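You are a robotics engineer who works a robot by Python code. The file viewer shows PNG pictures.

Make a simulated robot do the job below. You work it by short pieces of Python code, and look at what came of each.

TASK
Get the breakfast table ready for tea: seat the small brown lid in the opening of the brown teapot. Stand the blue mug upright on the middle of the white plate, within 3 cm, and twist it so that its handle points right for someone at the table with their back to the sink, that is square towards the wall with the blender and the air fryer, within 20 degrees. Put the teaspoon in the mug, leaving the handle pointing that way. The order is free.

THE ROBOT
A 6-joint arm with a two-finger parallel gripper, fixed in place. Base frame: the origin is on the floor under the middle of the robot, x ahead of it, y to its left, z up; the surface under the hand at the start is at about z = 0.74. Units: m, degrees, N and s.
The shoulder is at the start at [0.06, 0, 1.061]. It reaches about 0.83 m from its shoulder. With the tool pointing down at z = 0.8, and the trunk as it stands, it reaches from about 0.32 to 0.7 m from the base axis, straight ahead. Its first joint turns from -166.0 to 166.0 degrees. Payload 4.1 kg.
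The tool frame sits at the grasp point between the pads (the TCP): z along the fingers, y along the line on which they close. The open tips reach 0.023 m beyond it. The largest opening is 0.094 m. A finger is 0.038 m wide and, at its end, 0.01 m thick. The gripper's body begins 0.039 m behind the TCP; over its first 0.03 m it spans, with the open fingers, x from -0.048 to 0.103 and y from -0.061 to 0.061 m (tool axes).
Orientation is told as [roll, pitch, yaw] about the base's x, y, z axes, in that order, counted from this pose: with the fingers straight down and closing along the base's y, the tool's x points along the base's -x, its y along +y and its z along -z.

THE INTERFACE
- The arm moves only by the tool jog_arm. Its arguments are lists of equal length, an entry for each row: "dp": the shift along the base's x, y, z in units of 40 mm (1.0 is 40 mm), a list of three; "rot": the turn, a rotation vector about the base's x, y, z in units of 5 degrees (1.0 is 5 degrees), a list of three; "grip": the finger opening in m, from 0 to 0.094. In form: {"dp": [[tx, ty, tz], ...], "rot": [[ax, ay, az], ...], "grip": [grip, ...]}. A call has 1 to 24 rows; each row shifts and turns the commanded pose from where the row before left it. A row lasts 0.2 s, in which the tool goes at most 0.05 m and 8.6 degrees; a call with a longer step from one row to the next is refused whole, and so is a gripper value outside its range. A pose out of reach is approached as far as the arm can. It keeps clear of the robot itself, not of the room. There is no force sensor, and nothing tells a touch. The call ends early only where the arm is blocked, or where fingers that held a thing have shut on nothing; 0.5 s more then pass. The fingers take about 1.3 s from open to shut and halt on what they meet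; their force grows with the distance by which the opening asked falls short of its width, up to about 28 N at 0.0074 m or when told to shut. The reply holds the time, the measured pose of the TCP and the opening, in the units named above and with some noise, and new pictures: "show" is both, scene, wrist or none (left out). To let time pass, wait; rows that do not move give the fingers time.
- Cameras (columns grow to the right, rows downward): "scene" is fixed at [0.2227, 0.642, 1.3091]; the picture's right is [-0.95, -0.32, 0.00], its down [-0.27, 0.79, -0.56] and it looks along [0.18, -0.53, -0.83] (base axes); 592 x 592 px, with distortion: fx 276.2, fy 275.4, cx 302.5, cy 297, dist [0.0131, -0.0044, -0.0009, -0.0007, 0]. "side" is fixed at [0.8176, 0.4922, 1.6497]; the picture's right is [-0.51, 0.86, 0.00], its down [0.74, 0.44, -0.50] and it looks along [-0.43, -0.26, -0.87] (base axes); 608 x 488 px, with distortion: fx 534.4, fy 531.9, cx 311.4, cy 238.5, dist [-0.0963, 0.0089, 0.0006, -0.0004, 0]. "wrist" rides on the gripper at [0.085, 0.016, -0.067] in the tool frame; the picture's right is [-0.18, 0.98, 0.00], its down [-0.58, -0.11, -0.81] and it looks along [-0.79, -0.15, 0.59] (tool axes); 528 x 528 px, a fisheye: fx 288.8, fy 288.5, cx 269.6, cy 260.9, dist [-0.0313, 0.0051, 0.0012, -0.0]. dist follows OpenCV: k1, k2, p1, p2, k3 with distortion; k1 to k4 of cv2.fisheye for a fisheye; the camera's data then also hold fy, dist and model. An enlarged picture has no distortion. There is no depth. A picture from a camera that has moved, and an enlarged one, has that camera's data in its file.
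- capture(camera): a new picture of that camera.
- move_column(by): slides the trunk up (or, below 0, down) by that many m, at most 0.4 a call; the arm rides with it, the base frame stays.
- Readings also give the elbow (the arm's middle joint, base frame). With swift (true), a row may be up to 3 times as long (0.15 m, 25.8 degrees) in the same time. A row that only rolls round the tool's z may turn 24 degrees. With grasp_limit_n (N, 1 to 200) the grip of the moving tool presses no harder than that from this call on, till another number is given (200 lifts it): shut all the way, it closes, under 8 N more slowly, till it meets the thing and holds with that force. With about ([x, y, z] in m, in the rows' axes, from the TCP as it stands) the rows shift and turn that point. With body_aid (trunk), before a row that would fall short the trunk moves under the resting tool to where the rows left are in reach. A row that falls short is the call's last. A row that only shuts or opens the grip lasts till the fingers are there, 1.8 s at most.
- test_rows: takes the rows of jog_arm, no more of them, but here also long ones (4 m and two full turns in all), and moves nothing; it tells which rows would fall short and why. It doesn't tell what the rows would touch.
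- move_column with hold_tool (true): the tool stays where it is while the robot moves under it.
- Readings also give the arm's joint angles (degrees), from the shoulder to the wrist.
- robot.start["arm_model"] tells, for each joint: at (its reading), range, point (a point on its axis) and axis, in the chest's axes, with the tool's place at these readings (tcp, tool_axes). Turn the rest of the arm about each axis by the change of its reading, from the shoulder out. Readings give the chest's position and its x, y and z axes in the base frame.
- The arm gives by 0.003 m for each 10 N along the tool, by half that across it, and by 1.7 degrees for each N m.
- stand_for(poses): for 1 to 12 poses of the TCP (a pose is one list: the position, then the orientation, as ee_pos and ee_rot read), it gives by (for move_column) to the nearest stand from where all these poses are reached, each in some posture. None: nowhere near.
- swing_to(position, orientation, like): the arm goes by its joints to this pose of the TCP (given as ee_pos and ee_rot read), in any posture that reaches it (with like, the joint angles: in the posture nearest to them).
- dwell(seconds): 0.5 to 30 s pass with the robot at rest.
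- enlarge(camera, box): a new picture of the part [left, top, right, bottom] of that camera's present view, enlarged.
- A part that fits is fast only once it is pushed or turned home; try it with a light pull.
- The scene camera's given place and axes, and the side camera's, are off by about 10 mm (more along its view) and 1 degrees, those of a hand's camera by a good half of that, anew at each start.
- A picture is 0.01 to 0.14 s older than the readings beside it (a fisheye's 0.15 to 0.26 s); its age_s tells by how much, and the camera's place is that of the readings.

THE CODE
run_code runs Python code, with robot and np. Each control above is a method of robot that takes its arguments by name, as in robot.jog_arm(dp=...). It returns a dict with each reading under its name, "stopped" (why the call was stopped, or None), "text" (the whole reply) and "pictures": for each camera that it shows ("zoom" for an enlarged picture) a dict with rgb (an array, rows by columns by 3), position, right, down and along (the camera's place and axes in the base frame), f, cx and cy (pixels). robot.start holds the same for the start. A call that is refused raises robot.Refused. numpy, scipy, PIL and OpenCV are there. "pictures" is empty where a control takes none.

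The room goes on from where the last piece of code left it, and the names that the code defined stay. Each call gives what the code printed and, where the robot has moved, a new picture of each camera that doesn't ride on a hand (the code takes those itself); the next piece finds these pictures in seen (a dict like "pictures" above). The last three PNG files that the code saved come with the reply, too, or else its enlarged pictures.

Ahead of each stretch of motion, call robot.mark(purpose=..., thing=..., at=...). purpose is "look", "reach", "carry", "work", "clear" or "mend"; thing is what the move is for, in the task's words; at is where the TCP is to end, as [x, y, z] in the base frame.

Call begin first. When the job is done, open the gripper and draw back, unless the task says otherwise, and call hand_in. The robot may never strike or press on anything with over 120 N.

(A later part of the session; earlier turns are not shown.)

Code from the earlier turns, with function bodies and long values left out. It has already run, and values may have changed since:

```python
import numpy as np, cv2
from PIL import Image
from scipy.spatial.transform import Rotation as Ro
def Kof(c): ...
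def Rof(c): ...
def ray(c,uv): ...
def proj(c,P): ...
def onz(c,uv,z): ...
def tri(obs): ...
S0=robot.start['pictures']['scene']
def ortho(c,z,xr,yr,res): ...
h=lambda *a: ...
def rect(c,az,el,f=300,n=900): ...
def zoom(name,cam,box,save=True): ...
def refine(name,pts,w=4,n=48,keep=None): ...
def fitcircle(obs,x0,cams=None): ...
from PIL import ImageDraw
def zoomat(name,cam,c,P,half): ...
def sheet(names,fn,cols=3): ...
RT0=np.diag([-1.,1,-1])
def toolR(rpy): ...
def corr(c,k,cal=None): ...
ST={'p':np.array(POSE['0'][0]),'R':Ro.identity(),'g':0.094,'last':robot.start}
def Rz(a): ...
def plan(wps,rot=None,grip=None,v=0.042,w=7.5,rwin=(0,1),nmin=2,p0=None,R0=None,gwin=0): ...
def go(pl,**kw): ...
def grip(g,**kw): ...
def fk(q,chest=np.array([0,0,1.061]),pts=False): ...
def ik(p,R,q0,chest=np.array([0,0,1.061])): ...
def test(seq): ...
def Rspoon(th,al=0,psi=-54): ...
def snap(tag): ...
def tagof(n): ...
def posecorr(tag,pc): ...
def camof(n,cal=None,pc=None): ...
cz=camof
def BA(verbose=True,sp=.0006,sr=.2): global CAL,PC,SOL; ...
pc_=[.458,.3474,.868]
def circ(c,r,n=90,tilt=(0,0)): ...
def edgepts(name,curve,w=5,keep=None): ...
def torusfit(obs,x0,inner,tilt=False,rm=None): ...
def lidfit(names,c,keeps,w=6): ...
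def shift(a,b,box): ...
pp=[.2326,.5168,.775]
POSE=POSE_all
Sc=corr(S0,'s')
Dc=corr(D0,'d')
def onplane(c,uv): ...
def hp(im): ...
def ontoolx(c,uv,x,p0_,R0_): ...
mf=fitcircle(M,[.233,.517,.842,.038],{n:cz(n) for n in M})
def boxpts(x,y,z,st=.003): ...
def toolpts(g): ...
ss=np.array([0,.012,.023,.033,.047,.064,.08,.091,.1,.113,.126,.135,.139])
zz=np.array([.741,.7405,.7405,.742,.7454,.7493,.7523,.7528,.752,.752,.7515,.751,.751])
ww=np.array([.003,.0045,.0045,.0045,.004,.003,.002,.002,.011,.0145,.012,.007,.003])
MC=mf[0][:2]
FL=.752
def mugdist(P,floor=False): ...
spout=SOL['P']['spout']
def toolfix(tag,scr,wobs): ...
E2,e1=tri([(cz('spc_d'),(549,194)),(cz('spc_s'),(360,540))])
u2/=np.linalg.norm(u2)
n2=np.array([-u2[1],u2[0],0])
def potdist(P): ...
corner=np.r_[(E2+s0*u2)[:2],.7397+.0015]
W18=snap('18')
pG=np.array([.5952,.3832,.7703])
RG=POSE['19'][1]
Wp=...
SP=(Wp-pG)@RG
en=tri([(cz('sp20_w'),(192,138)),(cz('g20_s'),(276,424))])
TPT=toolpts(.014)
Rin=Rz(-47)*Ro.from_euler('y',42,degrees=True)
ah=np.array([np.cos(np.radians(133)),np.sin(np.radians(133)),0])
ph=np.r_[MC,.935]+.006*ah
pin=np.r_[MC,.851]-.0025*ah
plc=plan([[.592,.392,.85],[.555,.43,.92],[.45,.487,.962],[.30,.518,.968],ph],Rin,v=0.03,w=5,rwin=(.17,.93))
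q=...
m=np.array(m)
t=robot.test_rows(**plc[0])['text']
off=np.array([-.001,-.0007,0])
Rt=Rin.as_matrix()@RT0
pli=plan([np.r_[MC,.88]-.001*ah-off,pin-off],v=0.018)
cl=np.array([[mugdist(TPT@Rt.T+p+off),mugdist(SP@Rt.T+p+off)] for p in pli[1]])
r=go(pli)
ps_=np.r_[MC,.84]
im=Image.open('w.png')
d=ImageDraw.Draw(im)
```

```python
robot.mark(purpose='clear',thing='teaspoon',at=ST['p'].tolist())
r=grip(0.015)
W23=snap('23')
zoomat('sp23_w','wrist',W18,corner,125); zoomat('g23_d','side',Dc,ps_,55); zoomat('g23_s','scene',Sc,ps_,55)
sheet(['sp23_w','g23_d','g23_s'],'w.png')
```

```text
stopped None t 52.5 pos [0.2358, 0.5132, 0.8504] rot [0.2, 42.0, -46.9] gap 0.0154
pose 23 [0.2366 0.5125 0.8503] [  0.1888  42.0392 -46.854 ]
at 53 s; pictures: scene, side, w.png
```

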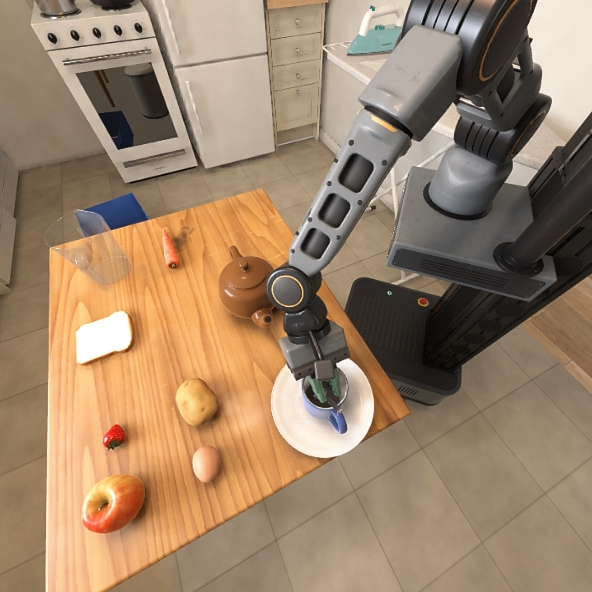

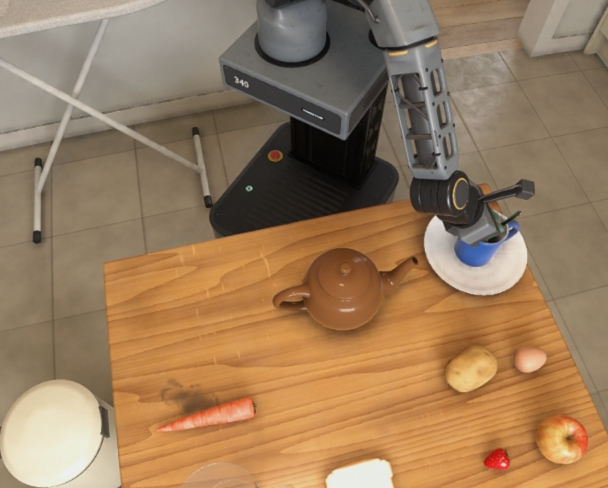

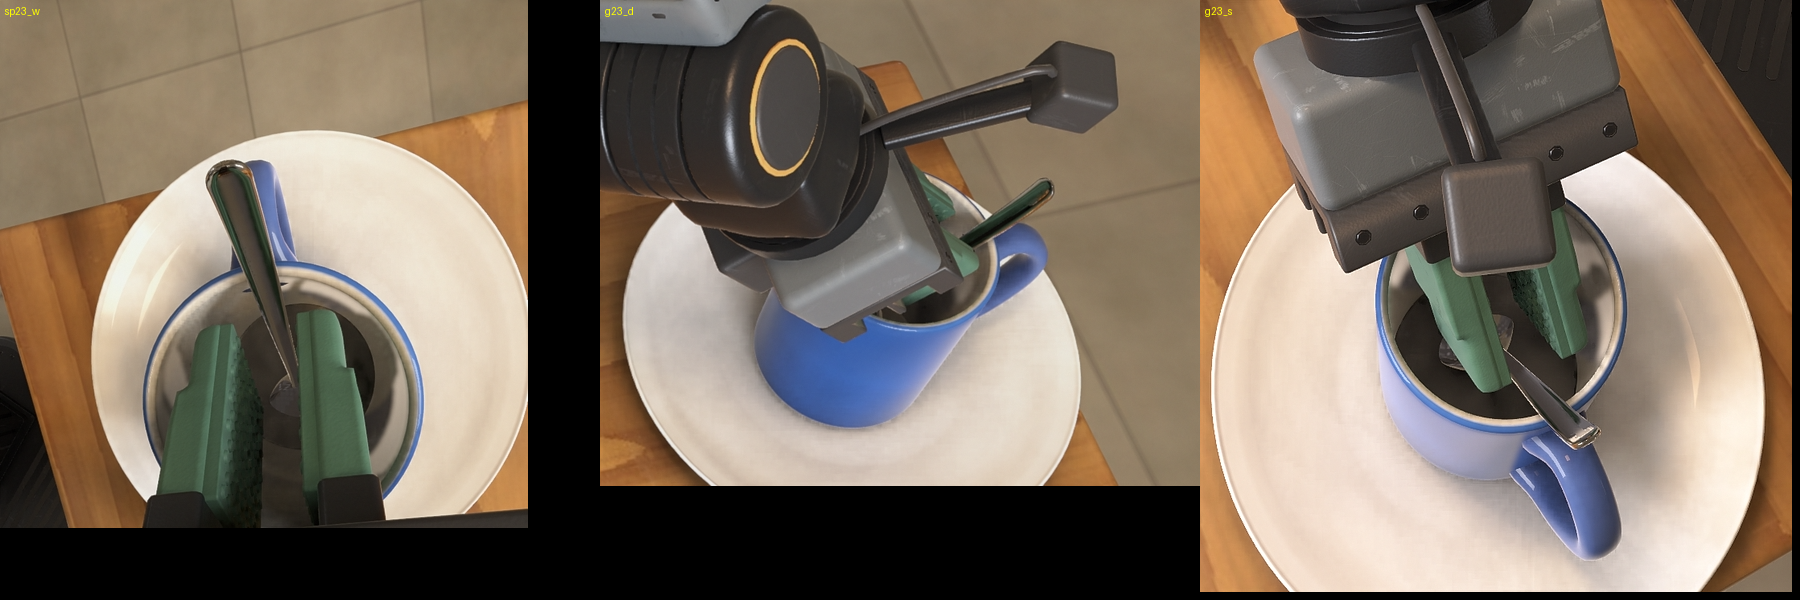

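```python
pe=np.array([.275,.445,1.0])
plr=plan([ST['p']+[0,0,.05]-.008*ah,pe],grip=0.094,v=0.035,gwin=.35)
t=robot.test_rows(**plr[0])['text']; print(t); assert 'every row' in t
robot.mark(purpose='clear',thing='teaspoon',at=pe.tolist())
r=go(plr)
zoomat('m24_s','scene',Sc,pp,65); zoomat('m24_d','side',Dc,pp,65); zoomat('pot24_s','scene',Sc,pc_,38); zoomat('pot24_d','side',Dc,pc_,50)
sheet(['m24_s','m24_d','pot24_s','pot24_d'],'a.png',2)
M={n:edgepts(n,proj(cz(n),circ(mf[0][:3],.038,40)),2) for n in('m24_s','m24_d')}
mf2=fitcircle(M,mf[0],{n:cz(n) for n in M})
Pl={n:edgepts(n,proj(cz(n),circ(SOL['C']['plate'][:3],SOL['C']['plate'][3],40)),3,lambda p:p[1]>230) for n in('m24_s','m24_d')}
pf2=fitcircle(Pl,SOL['C']['plate'],{n:cz(n) for n in Pl}); print(mf2,pf2,'offset',np.linalg.norm(mf2[0][:2]-pf2[0][:2]))
c=cz('m24_d'); dd=ray(c,(396,179))[0]; ts=np.linspace(.9,1.15,2500); Q=c['position']+ts[:,None]*dd; ins=np.linalg.norm(Q[:,:2]-mf2[0][:2],axis=1)<.035; qm=Q[ins][-1]; print('handle az',np.degrees(np.arctan2(*(qm[:2]-mf2[0][:2])[::-1])),qm)
qh=onz(cz('m24_s'),(392,472),.80)[0]; print('handle az (scene)',np.degrees(np.arctan2(*(qh[:2]-mf2[0][:2])[::-1])))
now=robot.capture(camera='scene')['pictures']['scene']['rgb']; Image.fromarray((now//2+S0['rgb']//2)).resize((888,888)).save('b.png')
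```

```text
every row is in reach
7 rows; stopped None t 54.4 pos [0.2749, 0.4457, 1.0002] aim [0.275 0.445 1.   ] rot [0.2, 42.2, -46.7] gap 0.0942 J [-50.4, 28.7, 0.0, 100.8, 52.2, 57.4, 65.0]
(array([0.2332, 0.5157, 0.8426, 0.038 ]), np.float64(0.0005691070954306647)) (array([0.2319, 0.5173, 0.7595, 0.0995]), np.float64(0.00018906164247948964)) offset 0.0019915596951744843
handle az 134.7396206682195 [0.2086 0.5406 0.8263]
handle az (scene) 133.04345641009027
at 54 s; pictures: scene, side, a.png, b.png
```

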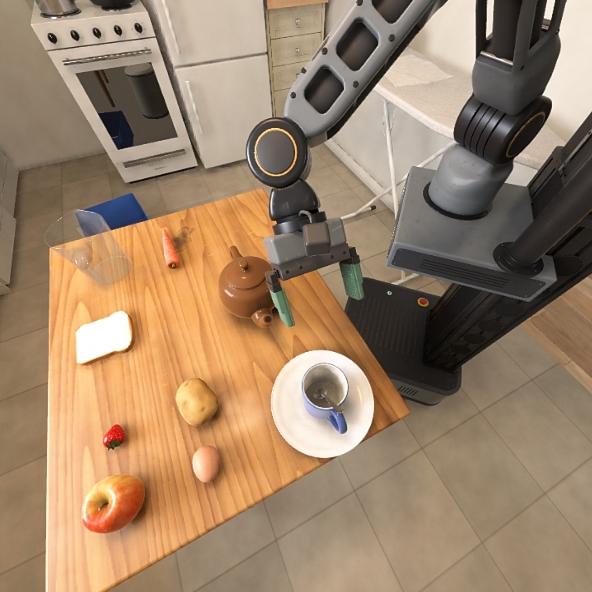

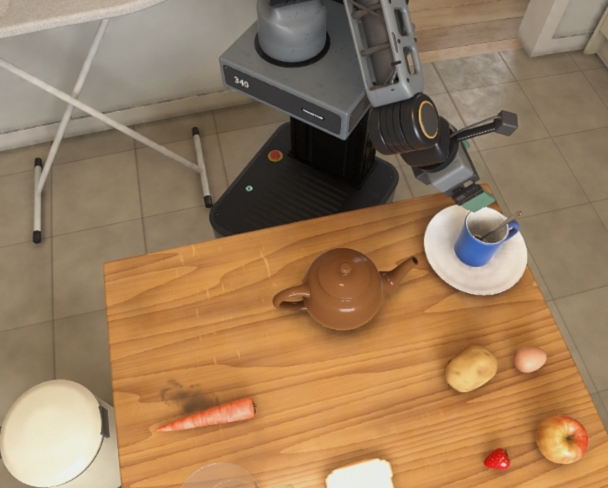

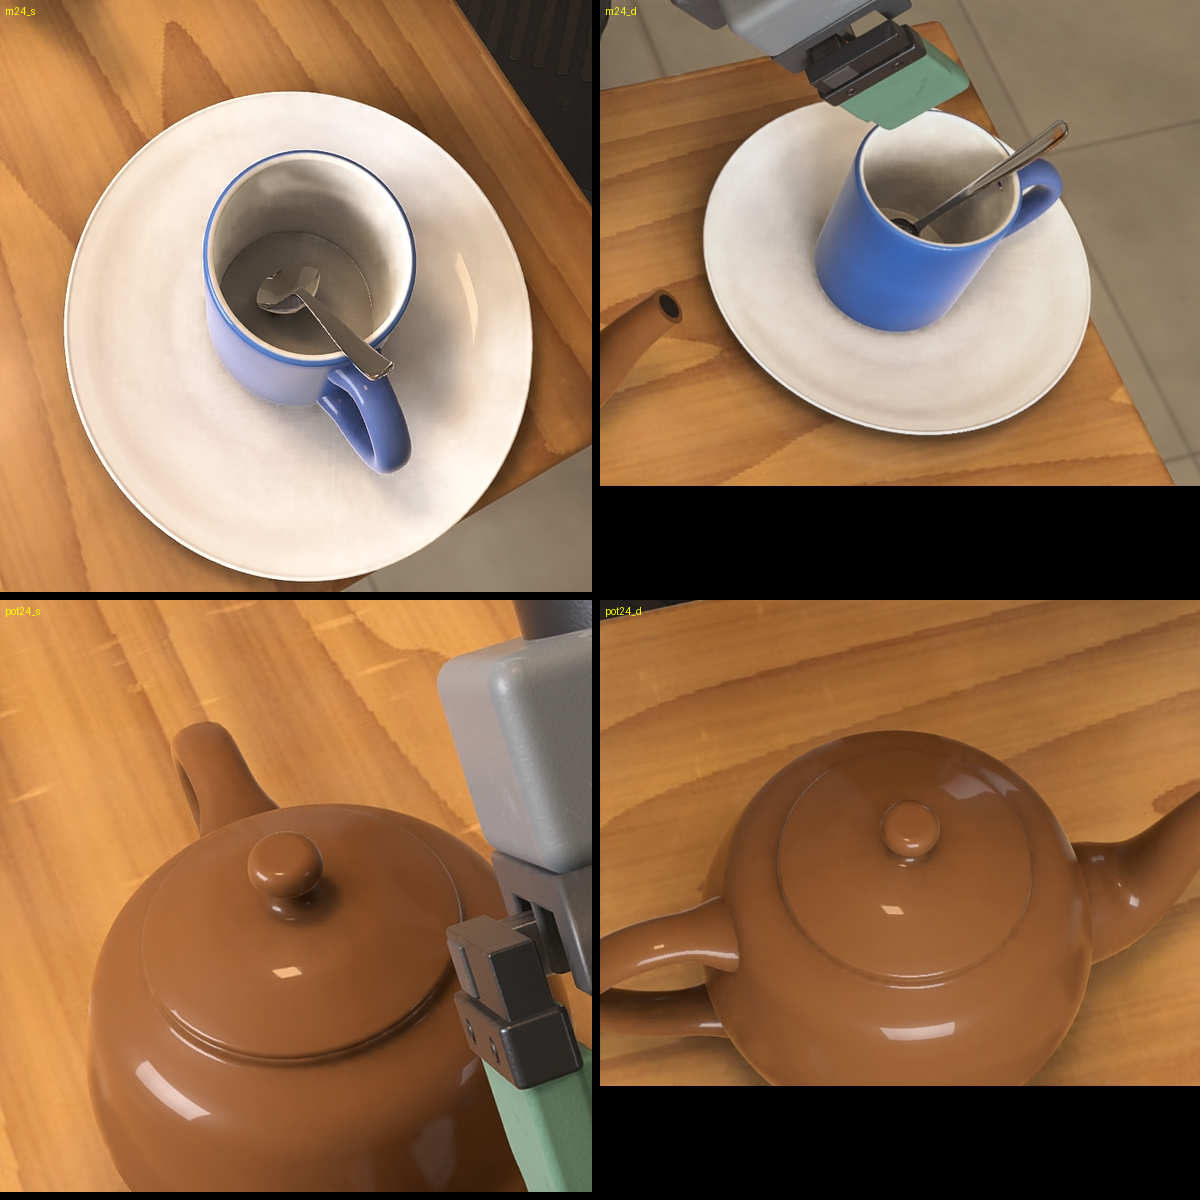

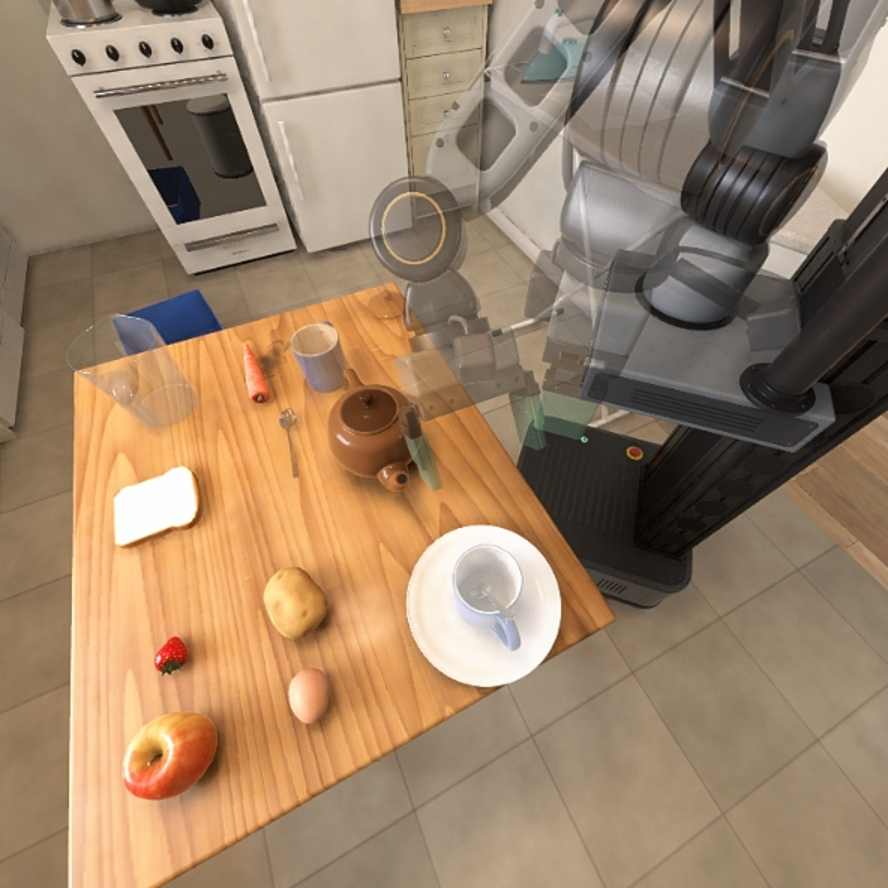

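Request:
hand_in()

```text
Handed in.
```

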